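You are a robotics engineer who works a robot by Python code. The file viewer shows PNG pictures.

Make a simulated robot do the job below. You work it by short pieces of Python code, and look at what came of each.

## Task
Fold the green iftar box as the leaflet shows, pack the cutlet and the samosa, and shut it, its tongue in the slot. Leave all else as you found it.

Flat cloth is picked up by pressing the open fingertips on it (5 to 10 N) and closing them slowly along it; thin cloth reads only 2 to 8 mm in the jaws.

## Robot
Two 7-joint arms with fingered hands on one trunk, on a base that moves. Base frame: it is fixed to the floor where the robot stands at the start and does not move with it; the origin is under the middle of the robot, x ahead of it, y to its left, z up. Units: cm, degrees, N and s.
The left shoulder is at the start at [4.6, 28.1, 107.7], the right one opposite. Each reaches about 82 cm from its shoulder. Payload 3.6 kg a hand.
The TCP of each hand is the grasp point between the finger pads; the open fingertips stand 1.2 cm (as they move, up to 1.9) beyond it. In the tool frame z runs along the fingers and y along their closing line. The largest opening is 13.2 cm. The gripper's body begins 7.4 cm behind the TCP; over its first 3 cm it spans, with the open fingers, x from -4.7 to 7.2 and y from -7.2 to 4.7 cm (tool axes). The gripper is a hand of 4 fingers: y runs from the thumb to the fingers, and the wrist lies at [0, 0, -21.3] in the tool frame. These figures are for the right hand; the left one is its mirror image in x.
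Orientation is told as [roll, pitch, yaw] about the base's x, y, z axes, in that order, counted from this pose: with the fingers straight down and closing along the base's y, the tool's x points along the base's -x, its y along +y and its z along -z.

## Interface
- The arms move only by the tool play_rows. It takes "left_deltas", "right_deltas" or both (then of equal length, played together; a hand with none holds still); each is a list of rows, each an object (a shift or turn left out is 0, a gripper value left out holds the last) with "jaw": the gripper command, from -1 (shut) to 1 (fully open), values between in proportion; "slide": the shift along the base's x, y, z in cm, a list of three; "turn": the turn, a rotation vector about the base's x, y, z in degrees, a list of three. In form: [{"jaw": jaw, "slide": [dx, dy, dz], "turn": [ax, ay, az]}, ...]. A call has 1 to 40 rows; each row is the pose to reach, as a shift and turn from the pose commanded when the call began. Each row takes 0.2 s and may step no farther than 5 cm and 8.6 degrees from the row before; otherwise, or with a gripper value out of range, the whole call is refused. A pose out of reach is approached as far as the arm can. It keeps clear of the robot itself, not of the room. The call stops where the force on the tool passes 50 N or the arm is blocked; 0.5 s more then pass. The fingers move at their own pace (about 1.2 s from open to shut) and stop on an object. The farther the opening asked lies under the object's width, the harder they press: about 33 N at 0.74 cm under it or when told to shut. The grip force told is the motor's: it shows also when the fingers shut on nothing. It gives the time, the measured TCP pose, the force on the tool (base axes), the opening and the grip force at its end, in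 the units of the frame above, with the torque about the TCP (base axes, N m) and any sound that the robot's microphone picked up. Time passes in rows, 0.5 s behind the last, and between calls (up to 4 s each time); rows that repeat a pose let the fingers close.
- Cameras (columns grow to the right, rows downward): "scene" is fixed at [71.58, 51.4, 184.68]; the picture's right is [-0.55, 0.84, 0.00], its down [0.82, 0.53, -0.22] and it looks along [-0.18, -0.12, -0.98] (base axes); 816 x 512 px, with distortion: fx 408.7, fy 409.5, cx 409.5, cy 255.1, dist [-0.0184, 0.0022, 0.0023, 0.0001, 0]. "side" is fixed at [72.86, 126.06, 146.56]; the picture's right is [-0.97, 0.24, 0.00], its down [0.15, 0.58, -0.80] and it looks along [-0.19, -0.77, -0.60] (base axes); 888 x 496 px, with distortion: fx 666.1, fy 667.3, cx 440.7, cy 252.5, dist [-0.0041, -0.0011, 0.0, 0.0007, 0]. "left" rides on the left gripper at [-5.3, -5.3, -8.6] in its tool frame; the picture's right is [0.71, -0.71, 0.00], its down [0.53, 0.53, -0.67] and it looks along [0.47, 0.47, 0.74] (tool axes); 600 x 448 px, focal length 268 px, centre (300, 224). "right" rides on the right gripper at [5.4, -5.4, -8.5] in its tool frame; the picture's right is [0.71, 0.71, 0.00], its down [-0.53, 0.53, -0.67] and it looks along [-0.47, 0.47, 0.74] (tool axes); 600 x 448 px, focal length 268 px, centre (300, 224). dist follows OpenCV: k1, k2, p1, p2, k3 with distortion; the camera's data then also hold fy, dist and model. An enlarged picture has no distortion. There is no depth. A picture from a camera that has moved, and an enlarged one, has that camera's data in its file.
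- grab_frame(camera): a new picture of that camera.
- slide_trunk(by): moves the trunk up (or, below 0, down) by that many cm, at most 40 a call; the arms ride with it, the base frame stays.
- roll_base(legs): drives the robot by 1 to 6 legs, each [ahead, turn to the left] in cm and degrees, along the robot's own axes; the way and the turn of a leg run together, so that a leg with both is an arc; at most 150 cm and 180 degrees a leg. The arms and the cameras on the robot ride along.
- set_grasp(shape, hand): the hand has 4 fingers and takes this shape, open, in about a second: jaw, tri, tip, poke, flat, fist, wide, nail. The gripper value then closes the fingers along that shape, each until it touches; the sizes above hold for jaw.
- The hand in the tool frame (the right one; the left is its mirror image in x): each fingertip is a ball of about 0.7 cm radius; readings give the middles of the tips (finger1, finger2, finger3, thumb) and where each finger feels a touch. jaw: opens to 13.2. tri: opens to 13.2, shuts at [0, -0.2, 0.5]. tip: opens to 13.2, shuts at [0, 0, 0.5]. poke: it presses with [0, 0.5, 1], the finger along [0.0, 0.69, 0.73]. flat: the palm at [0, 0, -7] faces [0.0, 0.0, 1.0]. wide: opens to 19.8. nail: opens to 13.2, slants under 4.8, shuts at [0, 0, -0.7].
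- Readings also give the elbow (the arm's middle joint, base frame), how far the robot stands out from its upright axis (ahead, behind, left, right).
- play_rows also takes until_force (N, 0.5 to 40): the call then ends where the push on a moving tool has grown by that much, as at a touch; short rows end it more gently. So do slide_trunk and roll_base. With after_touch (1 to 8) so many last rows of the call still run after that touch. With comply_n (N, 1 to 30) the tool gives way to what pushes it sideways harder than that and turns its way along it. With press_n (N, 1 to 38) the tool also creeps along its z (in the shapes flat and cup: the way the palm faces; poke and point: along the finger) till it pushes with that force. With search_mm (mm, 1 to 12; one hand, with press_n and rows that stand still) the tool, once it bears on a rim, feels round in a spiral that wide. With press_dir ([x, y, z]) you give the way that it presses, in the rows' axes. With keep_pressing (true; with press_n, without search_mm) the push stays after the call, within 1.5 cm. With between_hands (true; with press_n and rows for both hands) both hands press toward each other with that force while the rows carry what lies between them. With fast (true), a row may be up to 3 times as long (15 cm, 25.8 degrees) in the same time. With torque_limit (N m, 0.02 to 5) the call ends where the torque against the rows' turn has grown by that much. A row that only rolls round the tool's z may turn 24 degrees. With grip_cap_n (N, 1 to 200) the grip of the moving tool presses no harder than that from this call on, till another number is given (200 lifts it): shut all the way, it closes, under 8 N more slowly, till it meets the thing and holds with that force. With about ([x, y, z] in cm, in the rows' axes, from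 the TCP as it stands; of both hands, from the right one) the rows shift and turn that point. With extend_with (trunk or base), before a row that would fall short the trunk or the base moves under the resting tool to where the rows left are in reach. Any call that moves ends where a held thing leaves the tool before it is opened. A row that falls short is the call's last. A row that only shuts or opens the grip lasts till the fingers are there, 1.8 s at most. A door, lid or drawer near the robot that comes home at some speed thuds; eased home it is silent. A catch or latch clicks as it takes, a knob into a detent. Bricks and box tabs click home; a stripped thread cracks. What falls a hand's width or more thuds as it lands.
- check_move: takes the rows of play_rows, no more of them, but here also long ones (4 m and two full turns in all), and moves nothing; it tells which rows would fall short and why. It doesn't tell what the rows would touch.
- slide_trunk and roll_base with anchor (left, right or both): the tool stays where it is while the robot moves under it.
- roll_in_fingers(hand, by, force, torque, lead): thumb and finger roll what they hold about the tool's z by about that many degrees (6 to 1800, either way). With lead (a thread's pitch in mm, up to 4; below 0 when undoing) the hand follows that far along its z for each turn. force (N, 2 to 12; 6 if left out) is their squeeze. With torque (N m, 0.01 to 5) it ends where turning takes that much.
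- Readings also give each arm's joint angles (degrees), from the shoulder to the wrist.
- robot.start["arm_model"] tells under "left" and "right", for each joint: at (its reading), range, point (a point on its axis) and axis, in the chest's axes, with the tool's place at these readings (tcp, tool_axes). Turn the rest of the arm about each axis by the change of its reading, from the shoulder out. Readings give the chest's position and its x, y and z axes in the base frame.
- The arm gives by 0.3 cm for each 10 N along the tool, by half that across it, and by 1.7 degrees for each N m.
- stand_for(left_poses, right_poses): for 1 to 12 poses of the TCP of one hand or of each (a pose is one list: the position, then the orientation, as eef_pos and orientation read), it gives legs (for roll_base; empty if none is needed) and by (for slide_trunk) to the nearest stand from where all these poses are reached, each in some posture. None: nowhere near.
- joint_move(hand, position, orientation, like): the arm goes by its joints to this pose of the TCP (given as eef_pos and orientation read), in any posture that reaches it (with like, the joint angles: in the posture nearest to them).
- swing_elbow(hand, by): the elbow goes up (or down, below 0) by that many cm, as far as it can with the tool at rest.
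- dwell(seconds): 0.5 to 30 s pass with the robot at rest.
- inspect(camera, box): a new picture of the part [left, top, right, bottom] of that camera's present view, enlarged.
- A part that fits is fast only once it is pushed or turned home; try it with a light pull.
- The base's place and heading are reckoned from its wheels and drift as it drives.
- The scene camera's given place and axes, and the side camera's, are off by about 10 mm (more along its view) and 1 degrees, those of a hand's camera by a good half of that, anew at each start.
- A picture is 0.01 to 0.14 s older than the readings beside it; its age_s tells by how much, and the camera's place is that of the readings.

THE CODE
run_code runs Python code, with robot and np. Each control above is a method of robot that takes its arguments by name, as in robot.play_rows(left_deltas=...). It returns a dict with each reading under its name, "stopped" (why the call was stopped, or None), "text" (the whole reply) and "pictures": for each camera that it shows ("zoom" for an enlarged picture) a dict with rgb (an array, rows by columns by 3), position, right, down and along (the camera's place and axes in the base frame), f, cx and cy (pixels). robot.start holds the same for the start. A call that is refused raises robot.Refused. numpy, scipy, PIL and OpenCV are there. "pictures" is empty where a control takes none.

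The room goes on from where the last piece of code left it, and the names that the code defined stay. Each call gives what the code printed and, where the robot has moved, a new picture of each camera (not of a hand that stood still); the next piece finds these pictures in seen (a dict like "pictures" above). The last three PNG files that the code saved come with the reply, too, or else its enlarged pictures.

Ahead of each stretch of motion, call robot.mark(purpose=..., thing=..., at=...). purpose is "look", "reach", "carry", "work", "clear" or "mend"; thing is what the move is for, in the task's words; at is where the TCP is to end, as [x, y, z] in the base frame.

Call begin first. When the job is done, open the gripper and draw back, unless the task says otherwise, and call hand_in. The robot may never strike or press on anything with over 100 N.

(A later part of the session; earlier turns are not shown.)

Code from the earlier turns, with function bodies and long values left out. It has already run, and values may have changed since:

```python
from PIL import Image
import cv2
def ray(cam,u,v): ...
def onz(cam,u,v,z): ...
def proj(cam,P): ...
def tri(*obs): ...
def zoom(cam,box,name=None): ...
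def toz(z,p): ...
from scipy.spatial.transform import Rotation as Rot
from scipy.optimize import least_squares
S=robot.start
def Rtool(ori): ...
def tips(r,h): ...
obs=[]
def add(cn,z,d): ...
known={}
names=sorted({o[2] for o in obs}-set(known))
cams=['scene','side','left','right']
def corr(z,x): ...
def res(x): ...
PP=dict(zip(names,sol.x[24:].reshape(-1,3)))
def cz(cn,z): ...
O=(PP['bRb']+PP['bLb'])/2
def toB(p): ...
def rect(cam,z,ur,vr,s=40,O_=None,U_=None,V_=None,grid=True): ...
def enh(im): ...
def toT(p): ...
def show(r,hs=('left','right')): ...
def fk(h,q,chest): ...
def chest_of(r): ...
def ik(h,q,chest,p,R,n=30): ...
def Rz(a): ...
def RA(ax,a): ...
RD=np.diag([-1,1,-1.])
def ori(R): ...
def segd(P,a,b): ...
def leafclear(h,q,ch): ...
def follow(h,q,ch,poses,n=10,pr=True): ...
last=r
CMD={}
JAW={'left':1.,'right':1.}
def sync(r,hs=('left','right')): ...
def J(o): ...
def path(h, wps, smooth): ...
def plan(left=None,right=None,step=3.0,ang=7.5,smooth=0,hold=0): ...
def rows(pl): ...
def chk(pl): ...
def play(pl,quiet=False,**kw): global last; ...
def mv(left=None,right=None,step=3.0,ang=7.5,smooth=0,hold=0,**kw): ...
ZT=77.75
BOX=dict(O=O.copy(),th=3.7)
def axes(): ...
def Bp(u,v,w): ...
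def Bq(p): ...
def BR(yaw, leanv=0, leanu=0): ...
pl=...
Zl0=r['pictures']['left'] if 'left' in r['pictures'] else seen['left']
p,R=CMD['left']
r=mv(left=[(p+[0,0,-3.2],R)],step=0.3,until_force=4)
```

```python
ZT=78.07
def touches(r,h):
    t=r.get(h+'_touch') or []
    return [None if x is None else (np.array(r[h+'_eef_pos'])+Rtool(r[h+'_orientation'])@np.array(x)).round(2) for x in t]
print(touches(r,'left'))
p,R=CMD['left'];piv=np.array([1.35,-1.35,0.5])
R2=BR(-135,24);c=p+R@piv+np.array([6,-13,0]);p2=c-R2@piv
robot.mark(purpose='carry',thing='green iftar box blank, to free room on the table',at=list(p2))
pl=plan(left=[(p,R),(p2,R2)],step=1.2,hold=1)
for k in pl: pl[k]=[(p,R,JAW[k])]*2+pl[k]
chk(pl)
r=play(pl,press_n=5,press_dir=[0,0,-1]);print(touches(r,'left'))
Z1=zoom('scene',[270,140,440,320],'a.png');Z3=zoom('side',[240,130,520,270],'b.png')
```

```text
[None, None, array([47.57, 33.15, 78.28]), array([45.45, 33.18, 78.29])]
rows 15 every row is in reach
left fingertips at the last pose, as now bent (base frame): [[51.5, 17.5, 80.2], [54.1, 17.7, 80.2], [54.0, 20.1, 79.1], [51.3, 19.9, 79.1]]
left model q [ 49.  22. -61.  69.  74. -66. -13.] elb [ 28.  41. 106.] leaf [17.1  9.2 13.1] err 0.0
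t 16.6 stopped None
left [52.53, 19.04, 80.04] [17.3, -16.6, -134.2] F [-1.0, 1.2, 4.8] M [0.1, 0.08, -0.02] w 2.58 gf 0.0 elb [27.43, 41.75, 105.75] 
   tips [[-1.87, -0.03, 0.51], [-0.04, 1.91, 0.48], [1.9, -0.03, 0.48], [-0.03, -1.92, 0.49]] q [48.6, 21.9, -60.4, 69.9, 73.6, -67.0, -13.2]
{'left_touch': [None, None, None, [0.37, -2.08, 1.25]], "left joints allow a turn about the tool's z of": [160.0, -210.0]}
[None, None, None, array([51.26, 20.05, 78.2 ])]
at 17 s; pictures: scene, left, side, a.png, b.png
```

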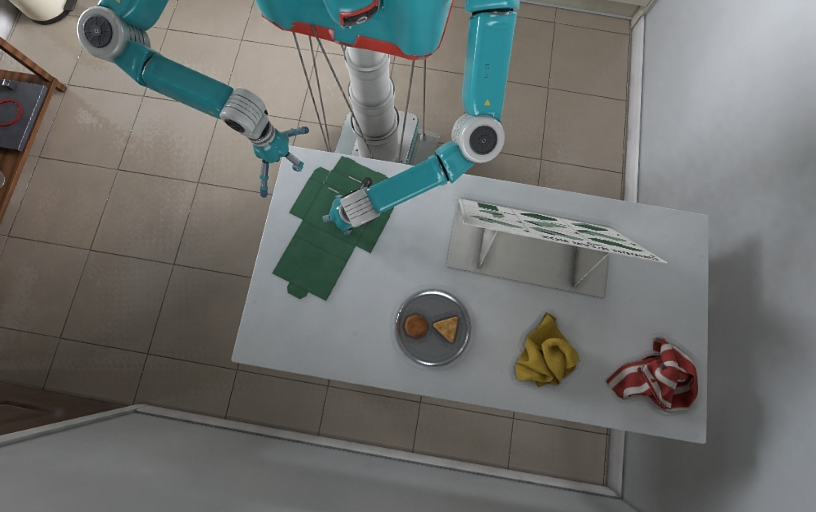

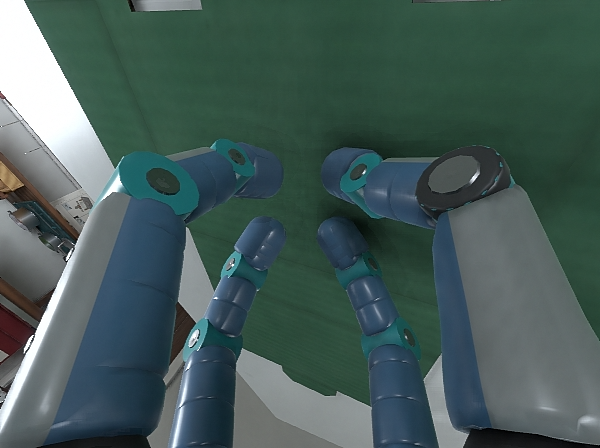

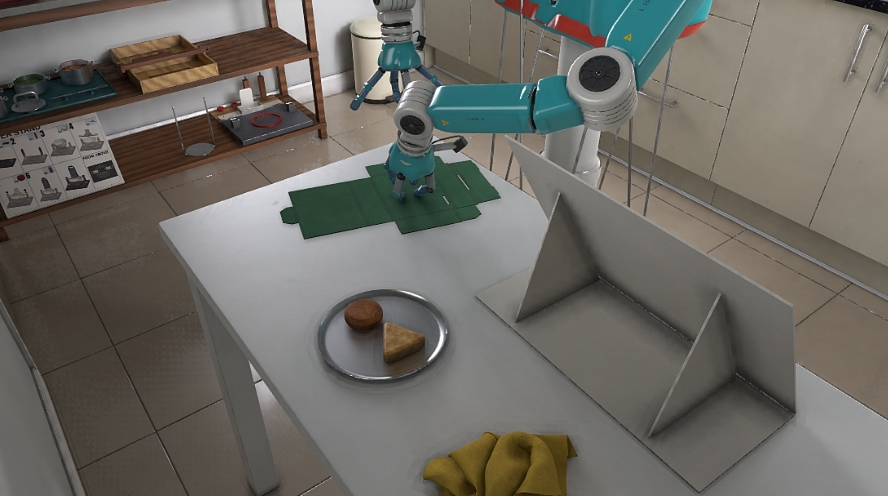

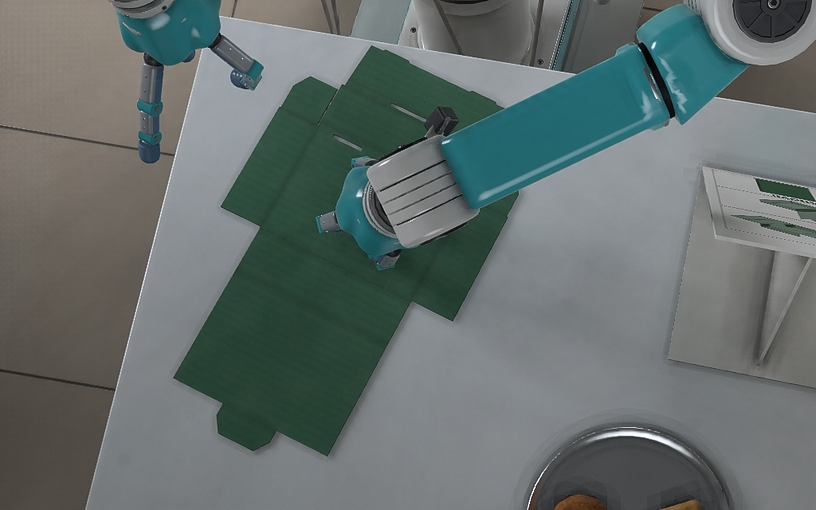

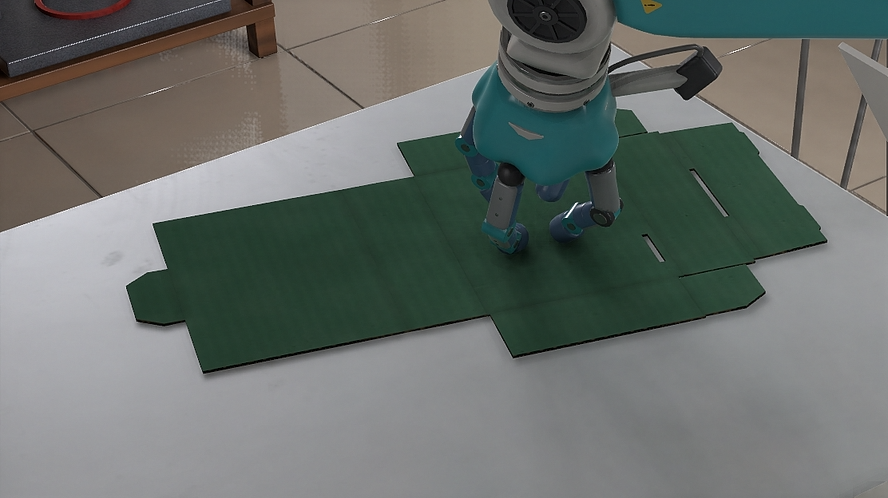

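```python
rC=last
ZC1=zoom('scene',[245,110,381,200],'a.png');ZC2=zoom('side',[330,45,478,128],'b.png');ZC3=zoom('right',[265,100,515,320],'c.png')
for z,cn in((ZC1,'scene'),(ZC2,'side')): print(proj(cz(cn,z),tips(rC,'right')).round())
print(proj(cz('side',Z3),tips(rC,'left')).round())
```

```text
[[368. 118.]
 [307. 320.]
 [135. 472.]
 [206. 271.]]
[[711. 290.]
 [459. 357.]
 [154. 368.]
 [417. 317.]]
[[551. 187.]
 [508. 192.]
 [519. 229.]
 [563. 222.]]
at 17 s; pictures: a.png, b.png, c.png
```

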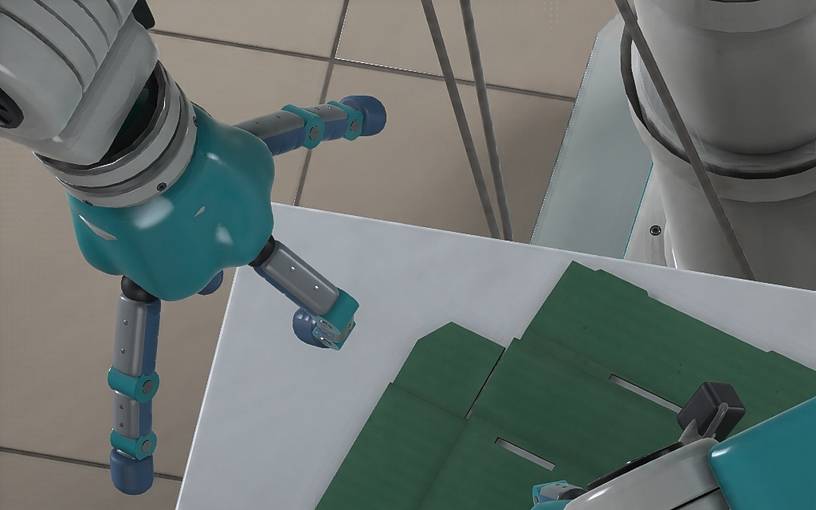

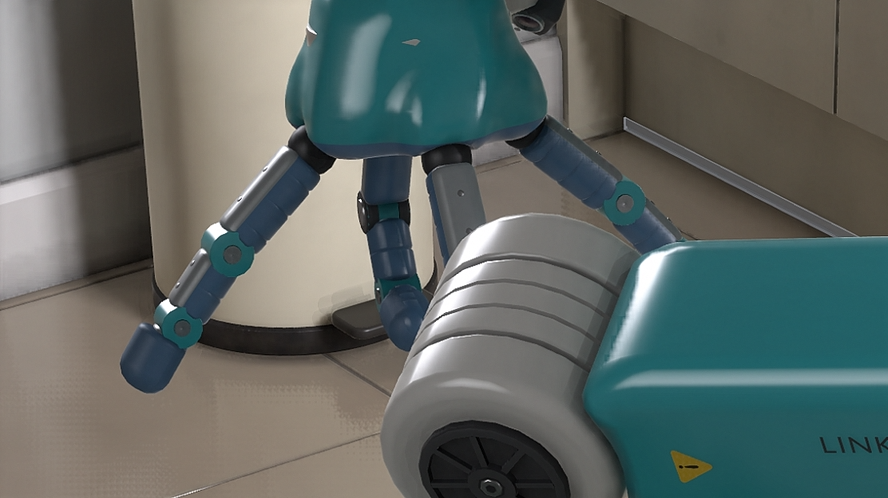

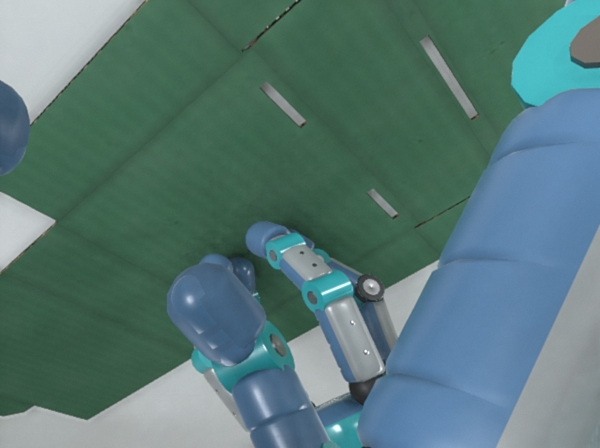

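```python
def corr2(z,x):
    M=np.array([z['right'],z['down'],z['along']],float).T
    w=dict(z);w['position']=np.array(z['position'])+M@x[:3]
    M2=M@Rot.from_rotvec(np.radians(x[3:6])).as_matrix()
    w['right'],w['down'],w['along']=M2.T
    return w
def handcam(h,p,o):
    c=S['pictures'][h];R0=Rtool(S[h+'_orientation']);p0=np.array(S[h+'_eef_pos']);R=Rtool(o)
    w={k:c[k] for k in('f','cx','cy')};w['position']=np.array(p)+R@R0.T@(c['position']-p0)
    for k in('right','down','along'): w[k]=R@R0.T@c[k]
    return w
# obs2: (cam,z,kind,key,px,sigma,frame0?,blankpose)
ob2=[]
for cn,z,k,p in obs:
    if k in known: ob2.append((cn,z,known[k],p,3,True,None))
    else: ob2.append((cn,z,k,p,1.2 if cn in('scene','side') else 2,True,0))
def add2(cn,z,d,bp,s=1.2):
    for k,p in d.items(): ob2.append((cn,z,k,np.array(p,float),s,False,bp))
def addk(cn,z,l,s=3):
    for P,p in l: ob2.append((cn,z,P,np.array(p,float),s,False,None))
add2('right',handcam('right',[43.63,14.42,93.99],[0,0.1,17.3]),dict(sRb=(232,163),bRb=(257,193),eRa=(358,89),eRb=(379,90),eRc=(391,121),iR=(456,94),lR=(160,245),lL=(238,301),sLb=(336,285),bLb=(325,271)),0,1.5)
add2('left',Zl0,dict(slR1=(79,6),slR2=(164,22),slL1=(351,15),slL2=(453,32),bLb=(410,267),lL=(363,375)),0,2.5)
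add2('scene',Z1,dict(sRb=(221,206),bRb=(259,227),lR=(173,377),lL=(328,456),bLb=(412,302),sLb=(453,321),iR=(372,45),eRb=(309,76),gR=(222,403),gL=(276,431)),1)
add2('scene',ZC1,dict(iR=(572,261),eRb=(452,322),eRa=(417,340),eRc=(504,348),fR=(513,338),sRf=(390,382),bRf=(467,418),slR1=(499,437),ts1=(612,373)),1)
add2('side',Z3,dict(sRb=(397,142),bRb=(414,177),lR=(153,223),lL=(203,371),bLb=(490,315),sLb=(513,355),iR=(732,123),iL=(827,240),eLb=(765,291),gR=(167,268),gL=(186,320),fL=(754,261)),1)
add2('right',ZC3,dict(bRb=(54,220),bRf=(243,50),slR1=(267,82),slR2=(299,127),ts1=(428,36),ts2=(470,120),slL1=(373,189),slL2=(391,218),bLf=(415,227),lL=(87,420)),1,2)
tr=tips(rC,'right');tl=tips(rC,'left')
addk('scene',ZC1,[(tr[0],(367,114)),(tr[1],(312,326)),(tr[2],(132,475))])
addk('side',ZC2,[(tr[2],(145,370)),(tr[3],(409,328))])
addk('side',Z3,[(tl[3],(564,228)),(tl[0],(549,189))],3)
addk('right',ZC3,[(tl[0],(262,239))],4)
addk('left',rC['pictures']['left'] if 'left' in rC['pictures'] else seen['left'],[(tl[0],(259,172)),(tl[1],(264,238)),(tl[2],(339,238)),(tl[3],(345,172))],5)
addk('right',ZC3,[(tr[1],(208,305))],12)
M0=np.array([toB(PP[k])[:2] for k in names])
def res2(x):
    cs={c:x[6*i:6*i+6] for i,c in enumerate(cams)};od=x[24:27];bp=x[27:33].reshape(2,3);M=dict(zip(names,x[33:].reshape(-1,2)))
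    r=[]
    for cn,z,k,p,s,f0,b in ob2:
        if b is None:
            P=k
            if f0: P=Rz(od[2])@P+[od[0],od[1],0]
        else:
            P=Rz(bp[b,2])@np.r_[M[k],0]+[bp[b,0],bp[b,1],78.27]
            if f0 and cn in('left','right'): P=Rz(-od[2])@(P-[od[0],od[1],0])
        r+=list((proj(corr2(z,cs[cn]),P)[0]-p)/s)
    for c in cams: r+=list(cs[c]/(1. if c in('scene','side') else .5))
    r+=list(od/0.3)
    r+=list((x[33:]-M0.ravel())/0.3)
    r+=[(M['bRb'][0]+M['bLb'][0])/.01,(M['bRb'][1]+M['bLb'][1])/.01,(M['lR'][1]+M['lL'][1]-M['iR'][1]-M['iL'][1])/.02]
    return np.array(r)
x0=np.r_[np.zeros(27),52.4,30,3.7,58.4,17,3,M0.ravel()]
s2=least_squares(res2,x0,loss='soft_l1',max_nfev=25)
x=s2.x;CX={c:x[6*i:6*i+6] for i,c in enumerate(cams)}
def cz(cn,z): return corr2(z,CX[cn])
print({c:v.round(2) for c,v in CX.items()},x[24:33].round(2));MM=dict(zip(names,x[33:].reshape(-1,2)))
print({k:tuple(float(a) for a in v.round(2)) for k,v in MM.items()})
rr=res2(x);print(np.sqrt(np.mean(rr**2)),[(ob2[i//2][0],ob2[i//2][2] if isinstance(ob2[i//2][2],str) else 'tip',float(round(rr[i],1))) for i in range(2*len(ob2)) if abs(rr[i])>1.6])
BOX['O']=np.array([x[30],x[31],0]);BOX['th']=x[32]
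```

```text
{'scene': array([ 0.09, -0.22,  0.41, -0.34,  0.87,  0.69]), 'side': array([-0.48, -0.16,  1.3 , -0.06,  0.12,  0.11]), 'left': array([ 0.07,  0.07,  1.46,  0.1 , -0.01,  0.02]), 'right': array([ 0.26,  0.86, -0.07, -0.27,  0.02,  0.21])} [-1.600e-01  2.000e-02 -2.100e-01  5.232e+01  2.997e+01  3.320e+00
  5.764e+01  1.878e+01  5.730e+00]
{'bLb': (-0.01, 8.17), 'bLf': (-11.48, 8.18), 'bRb': (0.01, -8.17), 'bRf': (-11.5, -8.26), 'eLa': (-13.97, 12.39), 'eLb': (-15.59, 11.34), 'eLc': (-15.6, 8.34), 'eRa': (-14.02, -12.4), 'eRb': (-15.62, -11.4), 'eRc': (-15.57, -8.35), 'fL': (-16.25, 8.19), 'fR': (-16.24, -8.21), 'g1': (17.51, -2.82), 'g2': (18.92, -1.81), 'g3': (18.9, 1.81), 'g4': (17.53, 2.79), 'gL': (16.32, 2.81), 'gR': (16.37, -2.83), 'iL': (-21.16, 7.58), 'iR': (-21.18, -7.58), 'lL': (16.33, 8.11), 'lR': (16.32, -8.1), 'sLb': (-0.03, 12.46), 'sLf': (-11.44, 12.48), 'sRb': (-0.06, -12.5), 'sRf': (-11.46, -12.52), 'slL1': (-11.33, 3.21), 'slL2': (-10.97, 6.38), 'slR1': (-11.35, -6.39), 'slR2': (-10.97, -3.21), 'tL1': (-21.38, 3.47), 'tL2': (-21.39, 6.08), 'ts1': (-16.77, -3.0), 'ts2': (-16.39, 3.01), 'ts3': (-16.73, 2.97)}
0.5392569997840858 [('side', 'tip', 2.1), ('side', 'tip', 1.8), ('side', 'tip', 1.8), ('right', 'bRb', 1.8), ('scene', 'tip', 2.7), ('scene', 'tip', -2.0), ('side', 'tip', 1.6), ('side', 'tip', 2.2)]
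at 17 s; pictures: none, as the robot has not moved
```

```python
def hold(h,n,**kw):
    p,R=CMD[h];return play({h:[(p,R,JAW[h])]*4},press_n=n,press_dir=[0,0,-1],keep_pressing=True,**kw)
robot.mark(purpose='work',thing='green iftar box, hold the floor down',at=list(CMD['left'][0]))
r=hold('left',14);print(touches(r,'left'))
TH=np.array([0,-2.89,-0.62])
def at(P,R,off,o=None): return (np.array(P)-R@off,R,o)
R=BR(0,-8)
robot.mark(purpose='reach',thing='green iftar box, right side wall',at=list(at(Bp(-6,-13.9,1),R,TH)[0]))
r=mv(right=[at(Bp(-6,-13.9,2.0),R,TH)],step=2.5)
r=mv(right=[at(Bp(-6,-13.9,0.3),R,TH)],step=0.25,until_force=2);print(Bq(tips(r,'right')).round(2),r.get('right_touch'),touches(r,'right'));print(r['left_wrist_force'])
zoom('right',[100,60,340,240],'a.png')
```

```text
t 17.9 stopped None
left [52.67, 19.14, 80.02] [17.4, -16.8, -134.2] F [-4.2, 2.3, 13.8] M [0.18, 0.19, 0.0] w 2.52 gf 0.0 elb [27.5, 41.11, 106.05] 
   tips [[-1.87, -0.03, 0.51], [-0.04, 1.91, 0.48], [1.9, -0.03, 0.48], [0.02, -1.86, 0.53]] q [48.5, 21.7, -60.2, 69.3, 73.8, -66.8, -13.8]
{'left_mean force': [-3.43, 2.51, 12.24], 'left_still pressing with': 14, 'left_touch': [None, None, [1.81, -0.39, 1.29], [0.42, -1.91, 1.18]], 'right_mean force': [0.02, -0.01, -0.12], "left joints allow a turn about the tool's z of": [160.0, -210.0]}
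[None, None, array([53.62, 20.09, 78.21]), array([51.55, 20.1 , 78.27])]
t 20.1 stopped None
right [52.68, 7.22, 79.91] [7.8, 0.3, 5.8] F [-0.1, 0.9, -0.8] M [-0.03, 0.03, -0.02] w 4.29 gf 0.1 elb [50.34, -23.18, 110.08] 
   tips [[9.61, -0.05, -0.96], [-0.03, 2.88, -0.67], [-9.58, -0.04, -0.87], [0.02, -2.89, -0.6]] q [57.3, 25.7, -79.3, 84.4, 63.6, -67.2, -7.0]
{'left_still pressing with': 14, 'left_touch': [None, None, [1.87, -0.4, 1.33], [0.4, -1.97, 1.22]], "right joints allow a turn about the tool's z of": [220.0, -170.0]}
t 22.2 stopped stopped in row 7 (right hand): the force on the tool changed by as much as was asked; the commanded pose now lies on the row's line, as far along as the tool got
right [52.9, 7.17, 78.36] [7.8, 0.2, 5.8] F [0.1, 0.4, 1.2] M [-0.01, 0.02, 0.0] w 4.34 gf 0.1 elb [49.89, -22.6, 109.26] 
   tips [[9.61, -0.05, -0.96], [-0.03, 2.88, -0.67], [-9.58, -0.04, -0.87], [0.0, -2.84, -0.68]] q [56.2, 24.4, -79.8, 81.7, 62.8, -65.8, -8.2]
{'left_still pressing with': 14, 'left_touch': [None, None, [1.79, -0.37, 1.23], [0.43, -1.9, 1.2]], 'right_touch': [None, None, None, [-0.01, -2.97, 0.04]], "right joints allow a turn about the tool's z of": [220.0, -170.0], 'stopped in row 7 (right hand)': "the force on the tool changed by as much as was asked; the commanded pose now lies on the row's line, as far along as the tool got"}
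[[-15.48 -11.27   1.27]
 [ -5.84  -8.32   1.34]
 [  3.71 -11.23   1.11]
 [ -5.87 -13.99   0.58]] [None, None, None, [-0.01, -2.97, 0.04]] [None, None, None, array([53.21,  4.25, 77.92])]
[-1.9, 1.0, 14.1]
at 22 s; pictures: scene, right, side, a.png
```

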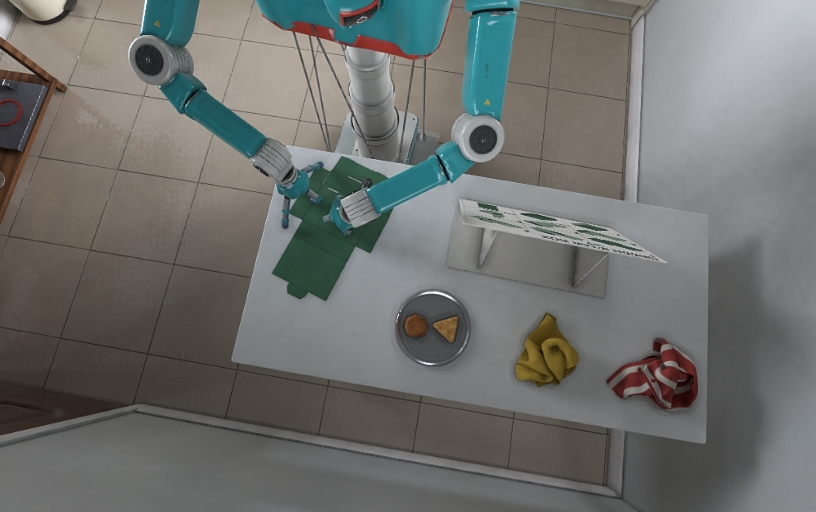

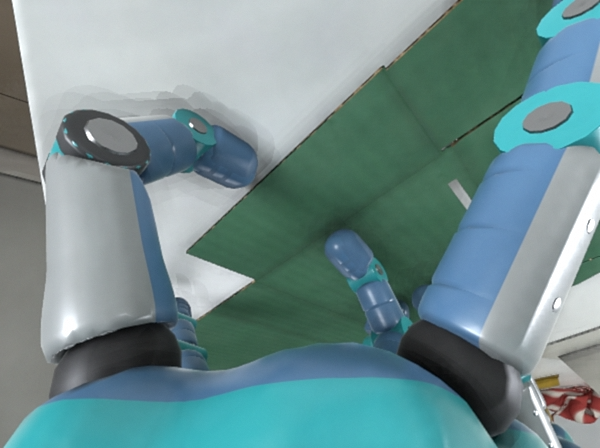

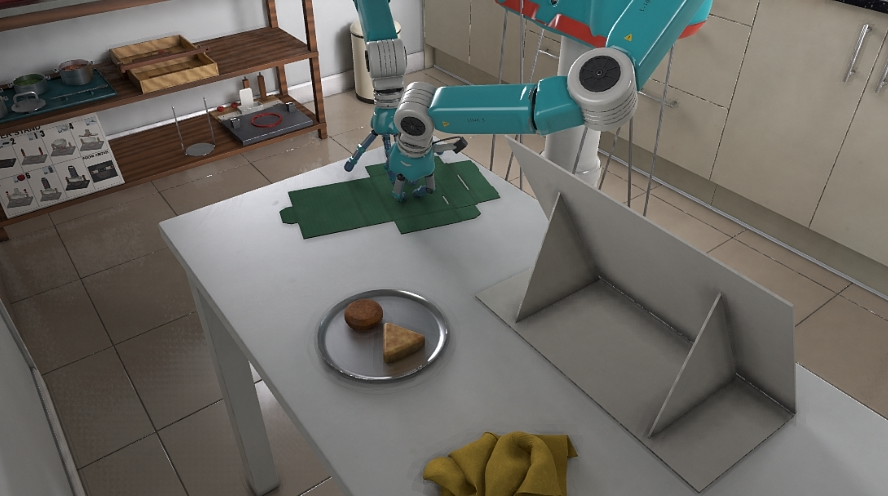

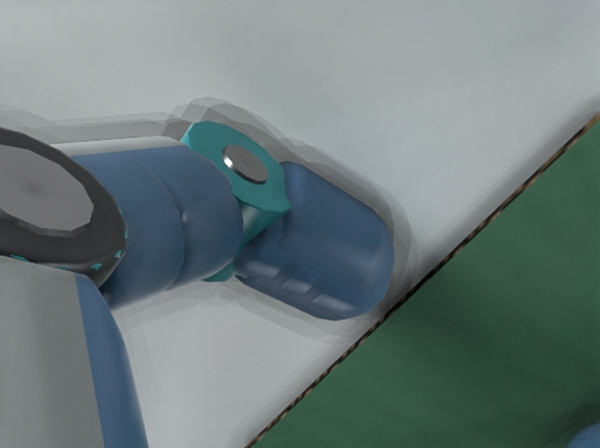

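```python
ZT=77.97
robot.mark(purpose='work',thing='green iftar box, right side wall',at=list(at(Bp(-6,-12.3,0.7),R,TH)[0]))
U,V=axes();p,R=CMD['right']
pl={'right':[(p+V*d,R,JAW['right']) for d in(0,0.3,0.6,0.9,1.2,1.5,1.7,1.7)]}
r=play(pl,press_n=3,press_dir=[0,0,-1]);print(Bq(tips(r,'right')).round(2),[None if t is None else Bq(t).round(2) for t in touches(r,'right')],r['left_wrist_force'])
zoom('right',[100,60,340,240],'a.png');zoom('scene',[265,150,365,230],'b.png')
```

```text
t 24.3 stopped None
right [52.75, 8.4, 78.42] [6.9, -0.2, 5.6] F [0.6, -9.0, 5.7] M [-0.23, -0.02, -0.05] w 4.73 gf 0.0 elb [49.49, -21.38, 109.08] 
   tips [[9.61, -0.05, -0.96], [-0.03, 2.88, -0.67], [-9.58, -0.04, -0.87], [-0.02, -3.18, -0.67]] q [57.1, 21.9, -79.8, 79.4, 62.4, -66.8, -7.5]
{'left_still pressing with': 14, 'left_touch': [None, None, [1.76, -0.43, 1.32], [0.46, -1.91, 1.29]], 'right_touch': [None, None, None, [-0.04, -2.7, 0.09]], "right joints allow a turn about the tool's z of": [210.0, -170.0]}
[[-15.52  -9.98   1.36]
 [ -5.87  -7.06   1.46]
 [  3.68 -10.01   1.34]
 [ -5.89 -13.08   0.73]] [None, None, None, array([ -5.87, -12.51,   0.04])] [-2.3, 4.2, 14.7]
at 24 s; pictures: scene, right, side, a.png, b.png
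```

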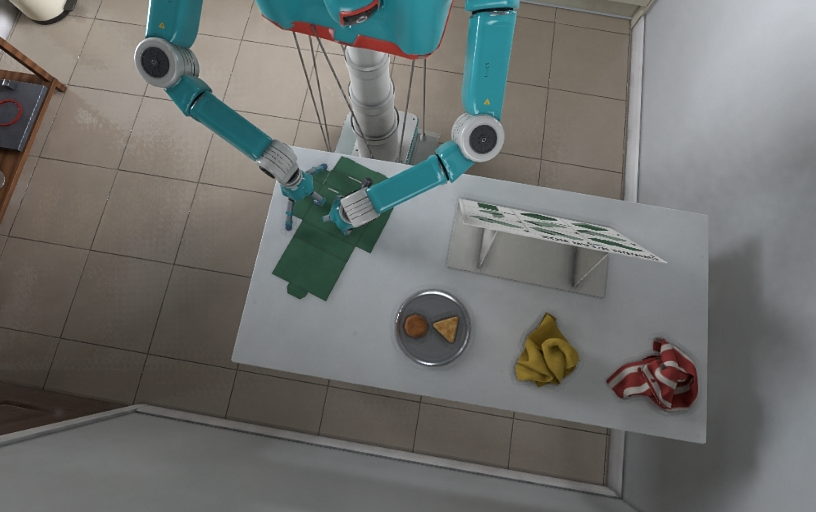

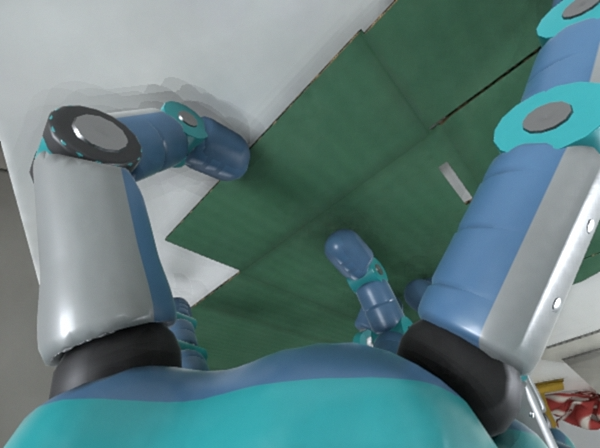

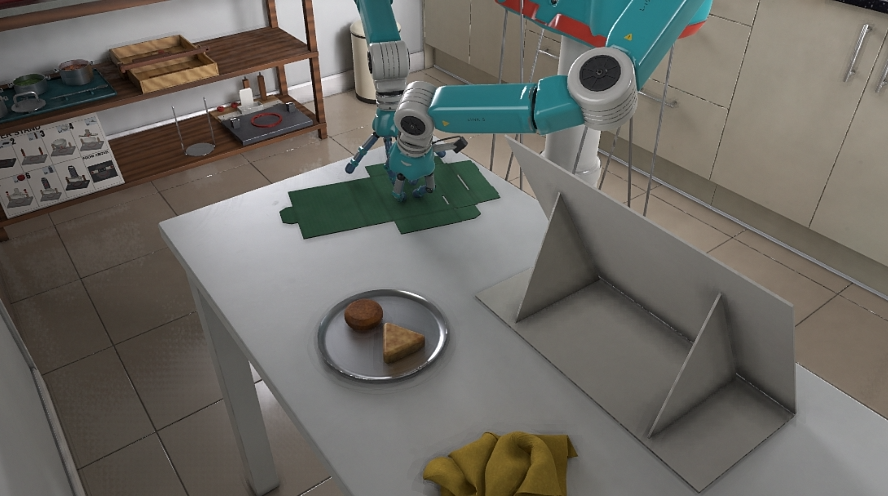

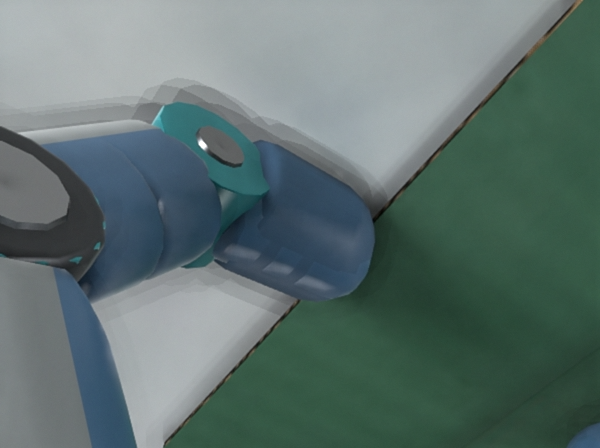

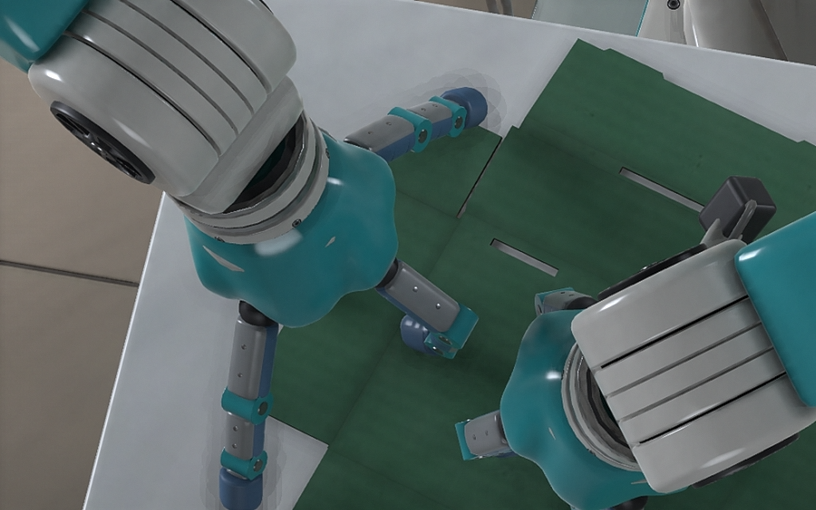

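```python
def tb(r,h): return [None if t is None else Bq(t).round(2).tolist() for t in touches(r,h)]
CMD['right']=(CMD['right'][0],BR(0,-8))
p,R=CMD['right']
pl={'right':[(p+V*(4.45*(1-np.cos(a)))+[0,0,4.45*np.sin(a)],R,JAW['right']) for a in np.radians([2,4,7,10,13,16,16,16])]}
r=play(pl);print(Bq(tips(r,'right')).round(2),tb(r,'right'),r['left_wrist_force'])
zoom('right',[100,60,340,240],'a.png')
```

```text
t 26.4 stopped None
right [52.6, 9.05, 79.57] [7.8, -0.2, 5.9] F [-0.5, 0.4, -0.2] M [0.01, -0.02, 0.02] w 4.25 gf 0.0 elb [49.62, -21.32, 109.74] 
   tips [[9.61, -0.05, -0.96], [-0.03, 2.88, -0.67], [-9.58, -0.04, -0.87], [-0.01, -2.8, -0.65]] q [57.9, 22.1, -79.1, 80.8, 62.9, -67.5, -6.9]
{'left_mean force': [2.24, -0.55, 15.84], 'left_still pressing with': 14, 'left_touch': [None, None, [1.67, -0.42, 1.15], [0.45, -1.6, 1.1]], 'right_mean force': [0.15, 0.06, -0.26], "right joints allow a turn about the tool's z of": [210.0, -170.0]}
[[-15.6   -9.39   2.51]
 [ -5.97  -6.42   2.65]
 [  3.59  -9.31   2.49]
 [ -5.97 -12.04   1.86]] [] [3.0, -1.9, 16.8]
at 26 s; pictures: scene, right, left, side, a.png
```

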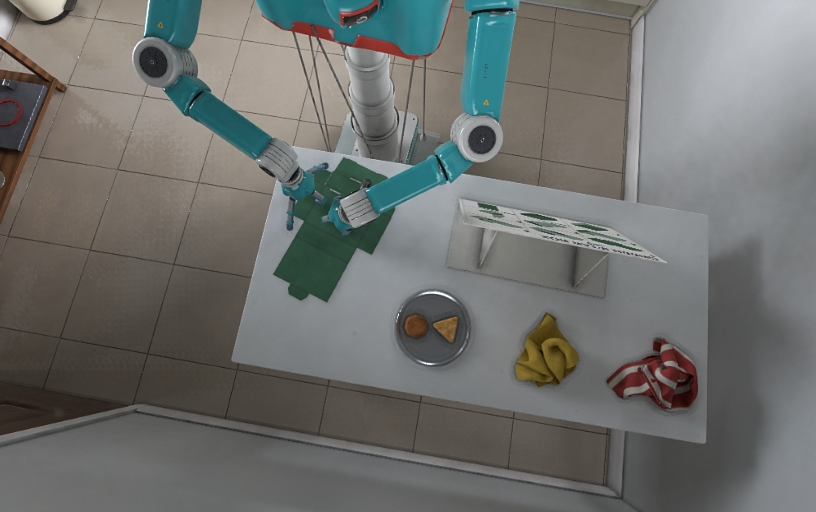

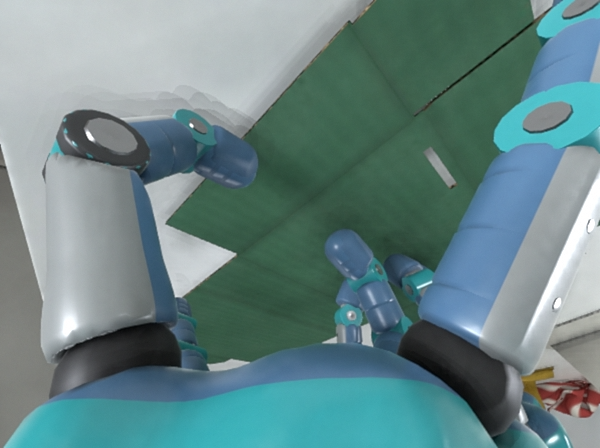

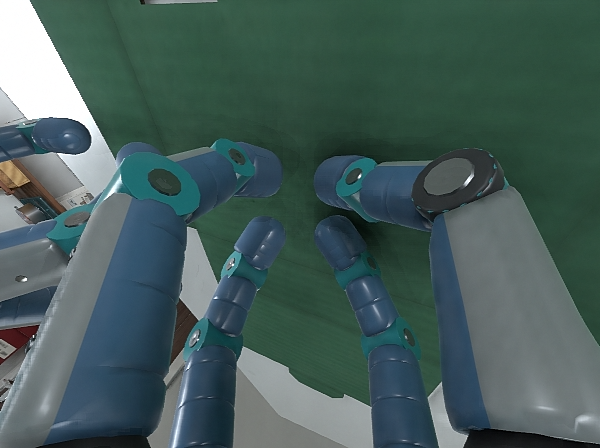

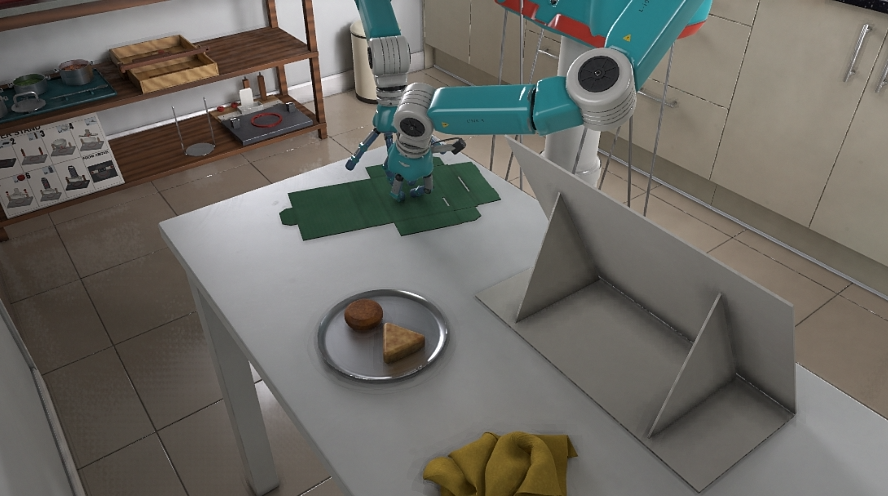

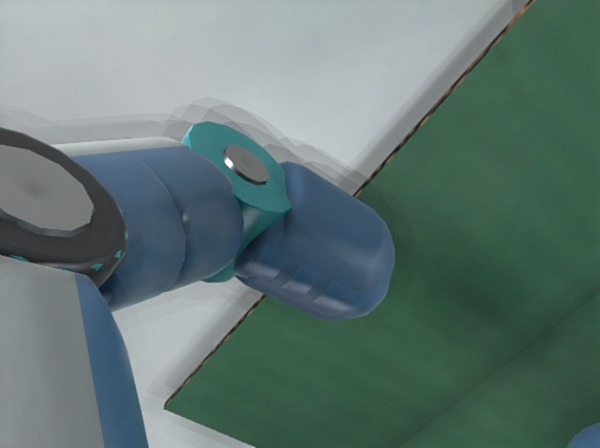

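```python
ANG=dict(sR=0,sL=0,eR=0,eL=0,f=0,st=0,i=0,b=0,l=0,g=0)
TK=0.24
def hinge(p,ax,a):
    R=RA(ax,a) if a else np.eye(3);p=np.array(p,float);T=np.eye(4);T[:3,:3]=R;T[:3,3]=p-R@p;return T
def frames(A):
    h=TK/2;F={'base':np.eye(4)}
    F['sR']=hinge([0,-8.05,h],[-1,0,0],A['sR']);F['sL']=hinge([0,8.05,h],[1,0,0],A['sL'])
    F['eR']=F['sR']@hinge([-11.46,0,h],[0,1,0],A['eR']);F['eL']=F['sL']@hinge([-11.46,0,h],[0,1,0],A['eL'])
    F['f']=hinge([-11.85,0,h],[0,1,0],A['f']);F['st']=F['f']@hinge([-16.22,0,h],[0,1,0],A['st']);F['i']=F['st']@hinge([-16.93,0,h],[0,1,0],A['i'])
    F['b']=hinge([0.1,0,h],[0,-1,0],A['b']);F['l']=F['b']@hinge([4.73,0,h],[0,-1,0],A['l']);F['g']=F['l']@hinge([16.33,0,h],[0,-1,0],A['g'])
    return F
def mir(P): return [(a,-b) for a,b in P]
sL_=[(-0.04,8.05),(-0.04,12.49),(-11.46,12.49),(-11.46,8.05)];eL_=[(-11.46,8.35),(-11.46,12.39),(-14,12.39),(-15.6,11.37),(-15.6,8.35)]
slot=[(-11.34,3.21),(-11.34,6.39),(-10.97,6.39),(-10.97,3.21)]
POLY=[('base',[(0.1,8.05),(0.1,-8.05),(-11.85,-8.05),(-11.85,8.05)]),('base',slot),('base',mir(slot)),('sL',sL_),('sR',mir(sL_)),('eL',eL_),('eR',mir(eL_)),
 ('f',[(-11.85,8.2),(-16.24,8.2),(-16.24,-8.2),(-11.85,-8.2)]),('st',[(-16.39,3),(-16.76,3),(-16.76,-3),(-16.39,-3)]),
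 ('i',[(-16.93,7.85),(-21.17,7.58),(-21.17,6.35),(-21.39,6.1),(-21.39,3.47),(-21.17,3.25),(-21.17,-3.25),(-21.39,-3.47),(-21.39,-6.1),(-21.17,-6.35),(-21.17,-7.58),(-16.93,-7.85)]),
 ('b',[(0.1,8.1),(4.73,8.1),(4.73,-8.1),(0.1,-8.1)]),('l',[(4.73,8.1),(16.33,8.1),(16.33,-8.1),(4.73,-8.1)]),('g',[(16.33,2.81),(17.52,2.81),(18.91,1.81),(18.91,-1.81),(17.52,-2.81),(16.33,-2.81)])]
OWN=dict(bLb='base',bRb='base',bLf='base',bRf='base',slL1='base',slL2='base',slR1='base',slR2='base',sLb='sL',sLf='sL',sRb='sR',sRf='sR',eLa='eL',eLb='eL',eLc='eL',eRa='eR',eRb='eR',eRc='eR',fL='f',fR='f',ts1='st',ts2='st',ts3='st',iL='i',iR='i',tL1='i',tL2='i',lL='l',lR='l',gL='l',gR='l',g1='g',g2='g',g3='g',g4='g')
def mp(panel,u,v,w=TK,A=None,box=None):
    A=A or ANG;box=box or BOX;q=(frames(A)[panel]@[u,v,w,1])[:3]
    return Rz(box['th'])@q+[box['O'][0],box['O'][1],ZT+0.03]
def over(cn,z,name=None,A=None):
    im=z['rgb'].copy();c=cz(cn,z)
    for pn,P in POLY:
        W=np.array([mp(pn,u,v,A=A) for u,v in P]);W=np.r_[W,W[:1]]
        for a,b in zip(W,W[1:]):
            n=int(np.linalg.norm(b-a)/0.25)+2
            Q=a+np.linspace(0,1,n)[:,None]*(b-a);Q=Q[(Q-c['position'])@c['along']>1]
            if len(Q):
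                for px in proj(c,Q):
                    if abs(px).max()<3000: cv2.circle(im,(int(round(px[0])),int(round(px[1]))),1,(255,60,60),-1)
    if name: Image.fromarray(im).save(name)
    return im
def fit(ob,free=(),pose=True,apply=True):
    # ob: list of (camname, picture, {key or (panel,u,v,w): px})
    def un(x):
        A=dict(ANG);A.update(zip(free,x[3:]));return A,(dict(O=np.array([x[0],x[1],0]),th=x[2]) if pose else BOX)
    def rs(x):
        A,bx=un(x);r=[]
        for cn,z,d in ob:
            c=cz(cn,z)
            for k,px in d.items():
                P=mp(OWN[k],*MM[k],A=A,box=bx) if isinstance(k,str) else mp(*k,A=A,box=bx)
                r+=list((proj(c,P)[0]-px)/c['f']*np.linalg.norm(P-c['position']))
        return np.r_[r,(x-x0)*1e-4]
    x0=np.r_[BOX['O'][:2],BOX['th'],[ANG[k] for k in free]].astype(float)
    s=least_squares(rs,x0,loss='soft_l1',f_scale=0.1);A,bx=un(s.x)
    print('pose',bx['O'][:2].round(2),round(bx['th'],2),{k:round(float(A[k]),1) for k in free},'res',s.fun[:-len(x0)].round(2))
    if apply: ANG.update(A);BOX.update(bx)
Z1=zoom('scene',[260,150,400,305]);Z2=zoom('right',[140,0,500,300]);Z3=zoom('side',[270,140,510,250])
over('scene',Z1,'a.png');over('right',Z2,'b.png');over('side',Z3,'c.png');
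```

```text
at 26 s; pictures: a.png, b.png, c.png
```

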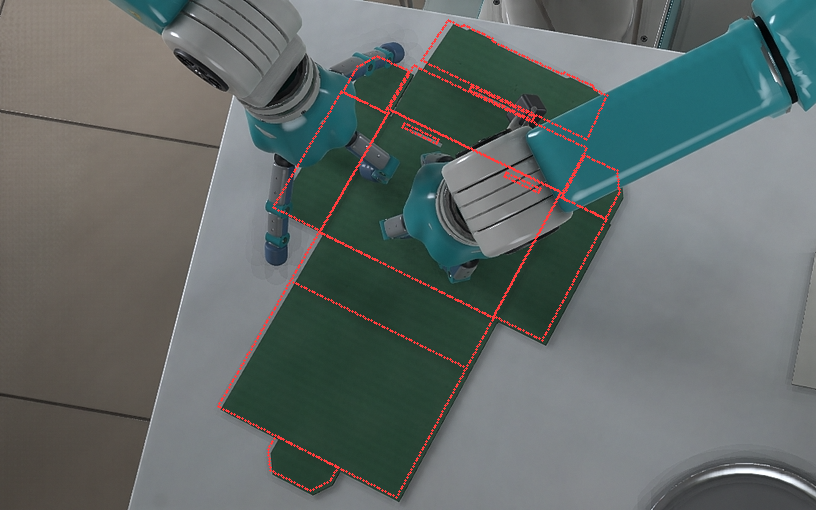

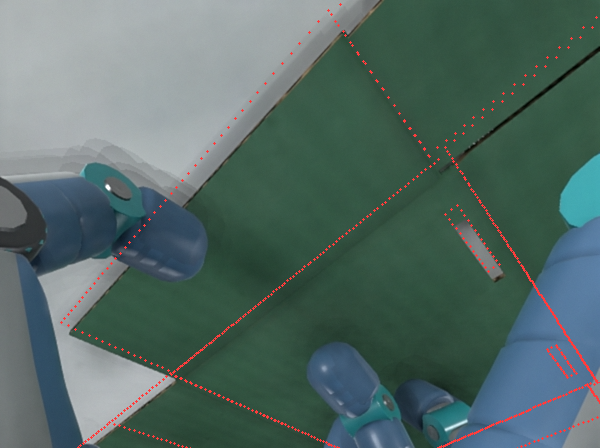

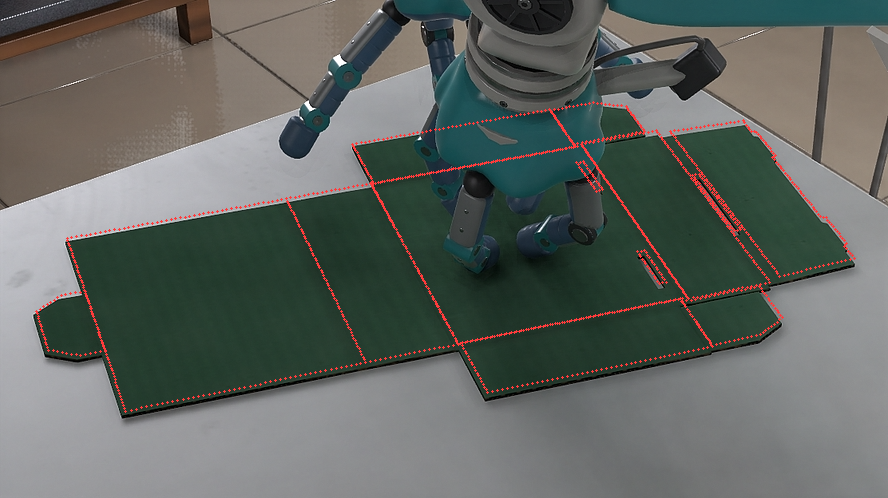

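```python
fit([('scene',Z1,dict(lR=(221,409),lL=(401,501),sLb=(548,345),iR=(451,24),bLb=(499,321))),('right',Z2,dict(sRb=(72,333),bRb=(175,381),sRf=(343,34),bRf=(441,171),slR2=(496,282))),
 ('side',Z3,dict(lR=(68,241),lL=(122,414),sLb=(485,398),iL=(853,263),sRb=(352,145),bRb=(372,187),eRb=(628,107),iR=(745,126)))],free=('sR',))
```

```text
pose [57.72 19.25] 5.47 {'sR': 2.6} res [ 0.02 -0.   -0.13 -0.01 -0.2  -0.07  0.19 -0.05 -0.04 -0.    0.01  0.01
  0.11 -0.16 -0.02  0.07 -0.12  0.02 -0.21 -0.06 -0.09  0.05  0.06  0.09
  0.05  0.01  0.12  0.05  0.06 -0.01  0.01 -0.03 -0.02  0.05 -0.   -0.04]
at 26 s; pictures: none, as the robot has not moved
```

```python
TH=np.array([0,-2.85,-0.65])
def NR(yaw,lean):  # nail hand, wrist leaning to the thumb's side
    return BR(yaw,-lean*np.cos(np.radians(yaw)),lean*np.sin(np.radians(yaw)))
R=NR(-20,12);U,V=axes()
robot.mark(purpose='mend',thing='green iftar box, right side wall',at=list(at(Bp(-6,-13.1,0.8),R,TH)[0]))
r=mv(right=[at(Bp(-6,-13.7,1.7),NR(-12,10),TH),at(Bp(-6,-13.75,0.8),R,TH)],step=0.8,smooth=6);print(Bq(tips(r,'right')).round(2),tb(r,'right'))
p,R=CMD['right']
r=mv(right=[(p+V*1.3,R)],step=0.15,until_force=4);print(Bq(tips(r,'right')).round(2),tb(r,'right'),r['left_wrist_force'])
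zoom('right',[100,60,340,240],'a.png');
```

```text
t 27.5 stopped None
right [53.74, 8.31, 78.83] [11.5, 0.0, -14.5] F [-0.1, -0.9, -1.0] M [0.0, -0.01, -0.02] w 4.25 gf 0.1 elb [49.15, -23.44, 108.04] 
   tips [[9.61, -0.05, -0.96], [-0.03, 2.88, -0.67], [-9.58, -0.04, -0.87], [-0.01, -2.8, -0.65]] q [53.2, 24.6, -75.8, 83.8, 55.5, -65.7, 13.0]
{'left_still pressing with': 14, 'left_touch': [None, None, [1.99, -0.41, 1.46], [0.44, -2.04, 1.29]], "right joints allow a turn about the tool's z of": [200.0, -200.0]}
[[-14.12  -7.46   1.79]
 [ -4.06  -8.     2.09]
 [  3.92 -13.99   1.7 ]
 [ -5.98 -13.22   0.94]] []
t 29.8 stopped None
right [53.62, 9.43, 78.87] [11.3, -0.1, -14.3] F [0.1, 0.2, 0.5] M [-0.01, -0.02, 0.01] w 4.25 gf 0.1 elb [49.16, -22.28, 107.91] 
   tips [[9.61, -0.05, -0.96], [-0.03, 2.88, -0.67], [-9.58, -0.04, -0.87], [-0.01, -2.8, -0.65]] q [53.8, 22.4, -75.8, 81.6, 55.6, -65.9, 12.8]
{'left_still pressing with': 14, 'left_touch': [None, None, [1.92, -0.44, 1.25], [0.43, -1.92, 1.25]], "right joints allow a turn about the tool's z of": [190.0, -200.0]}
[[-14.15  -6.36   1.81]
 [ -4.08  -6.86   2.12]
 [  3.92 -12.82   1.76]
 [ -5.98 -12.1    0.99]] [] [0.5, -2.0, 14.0]
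at 30 s; pictures: scene, right, side, a.png
```

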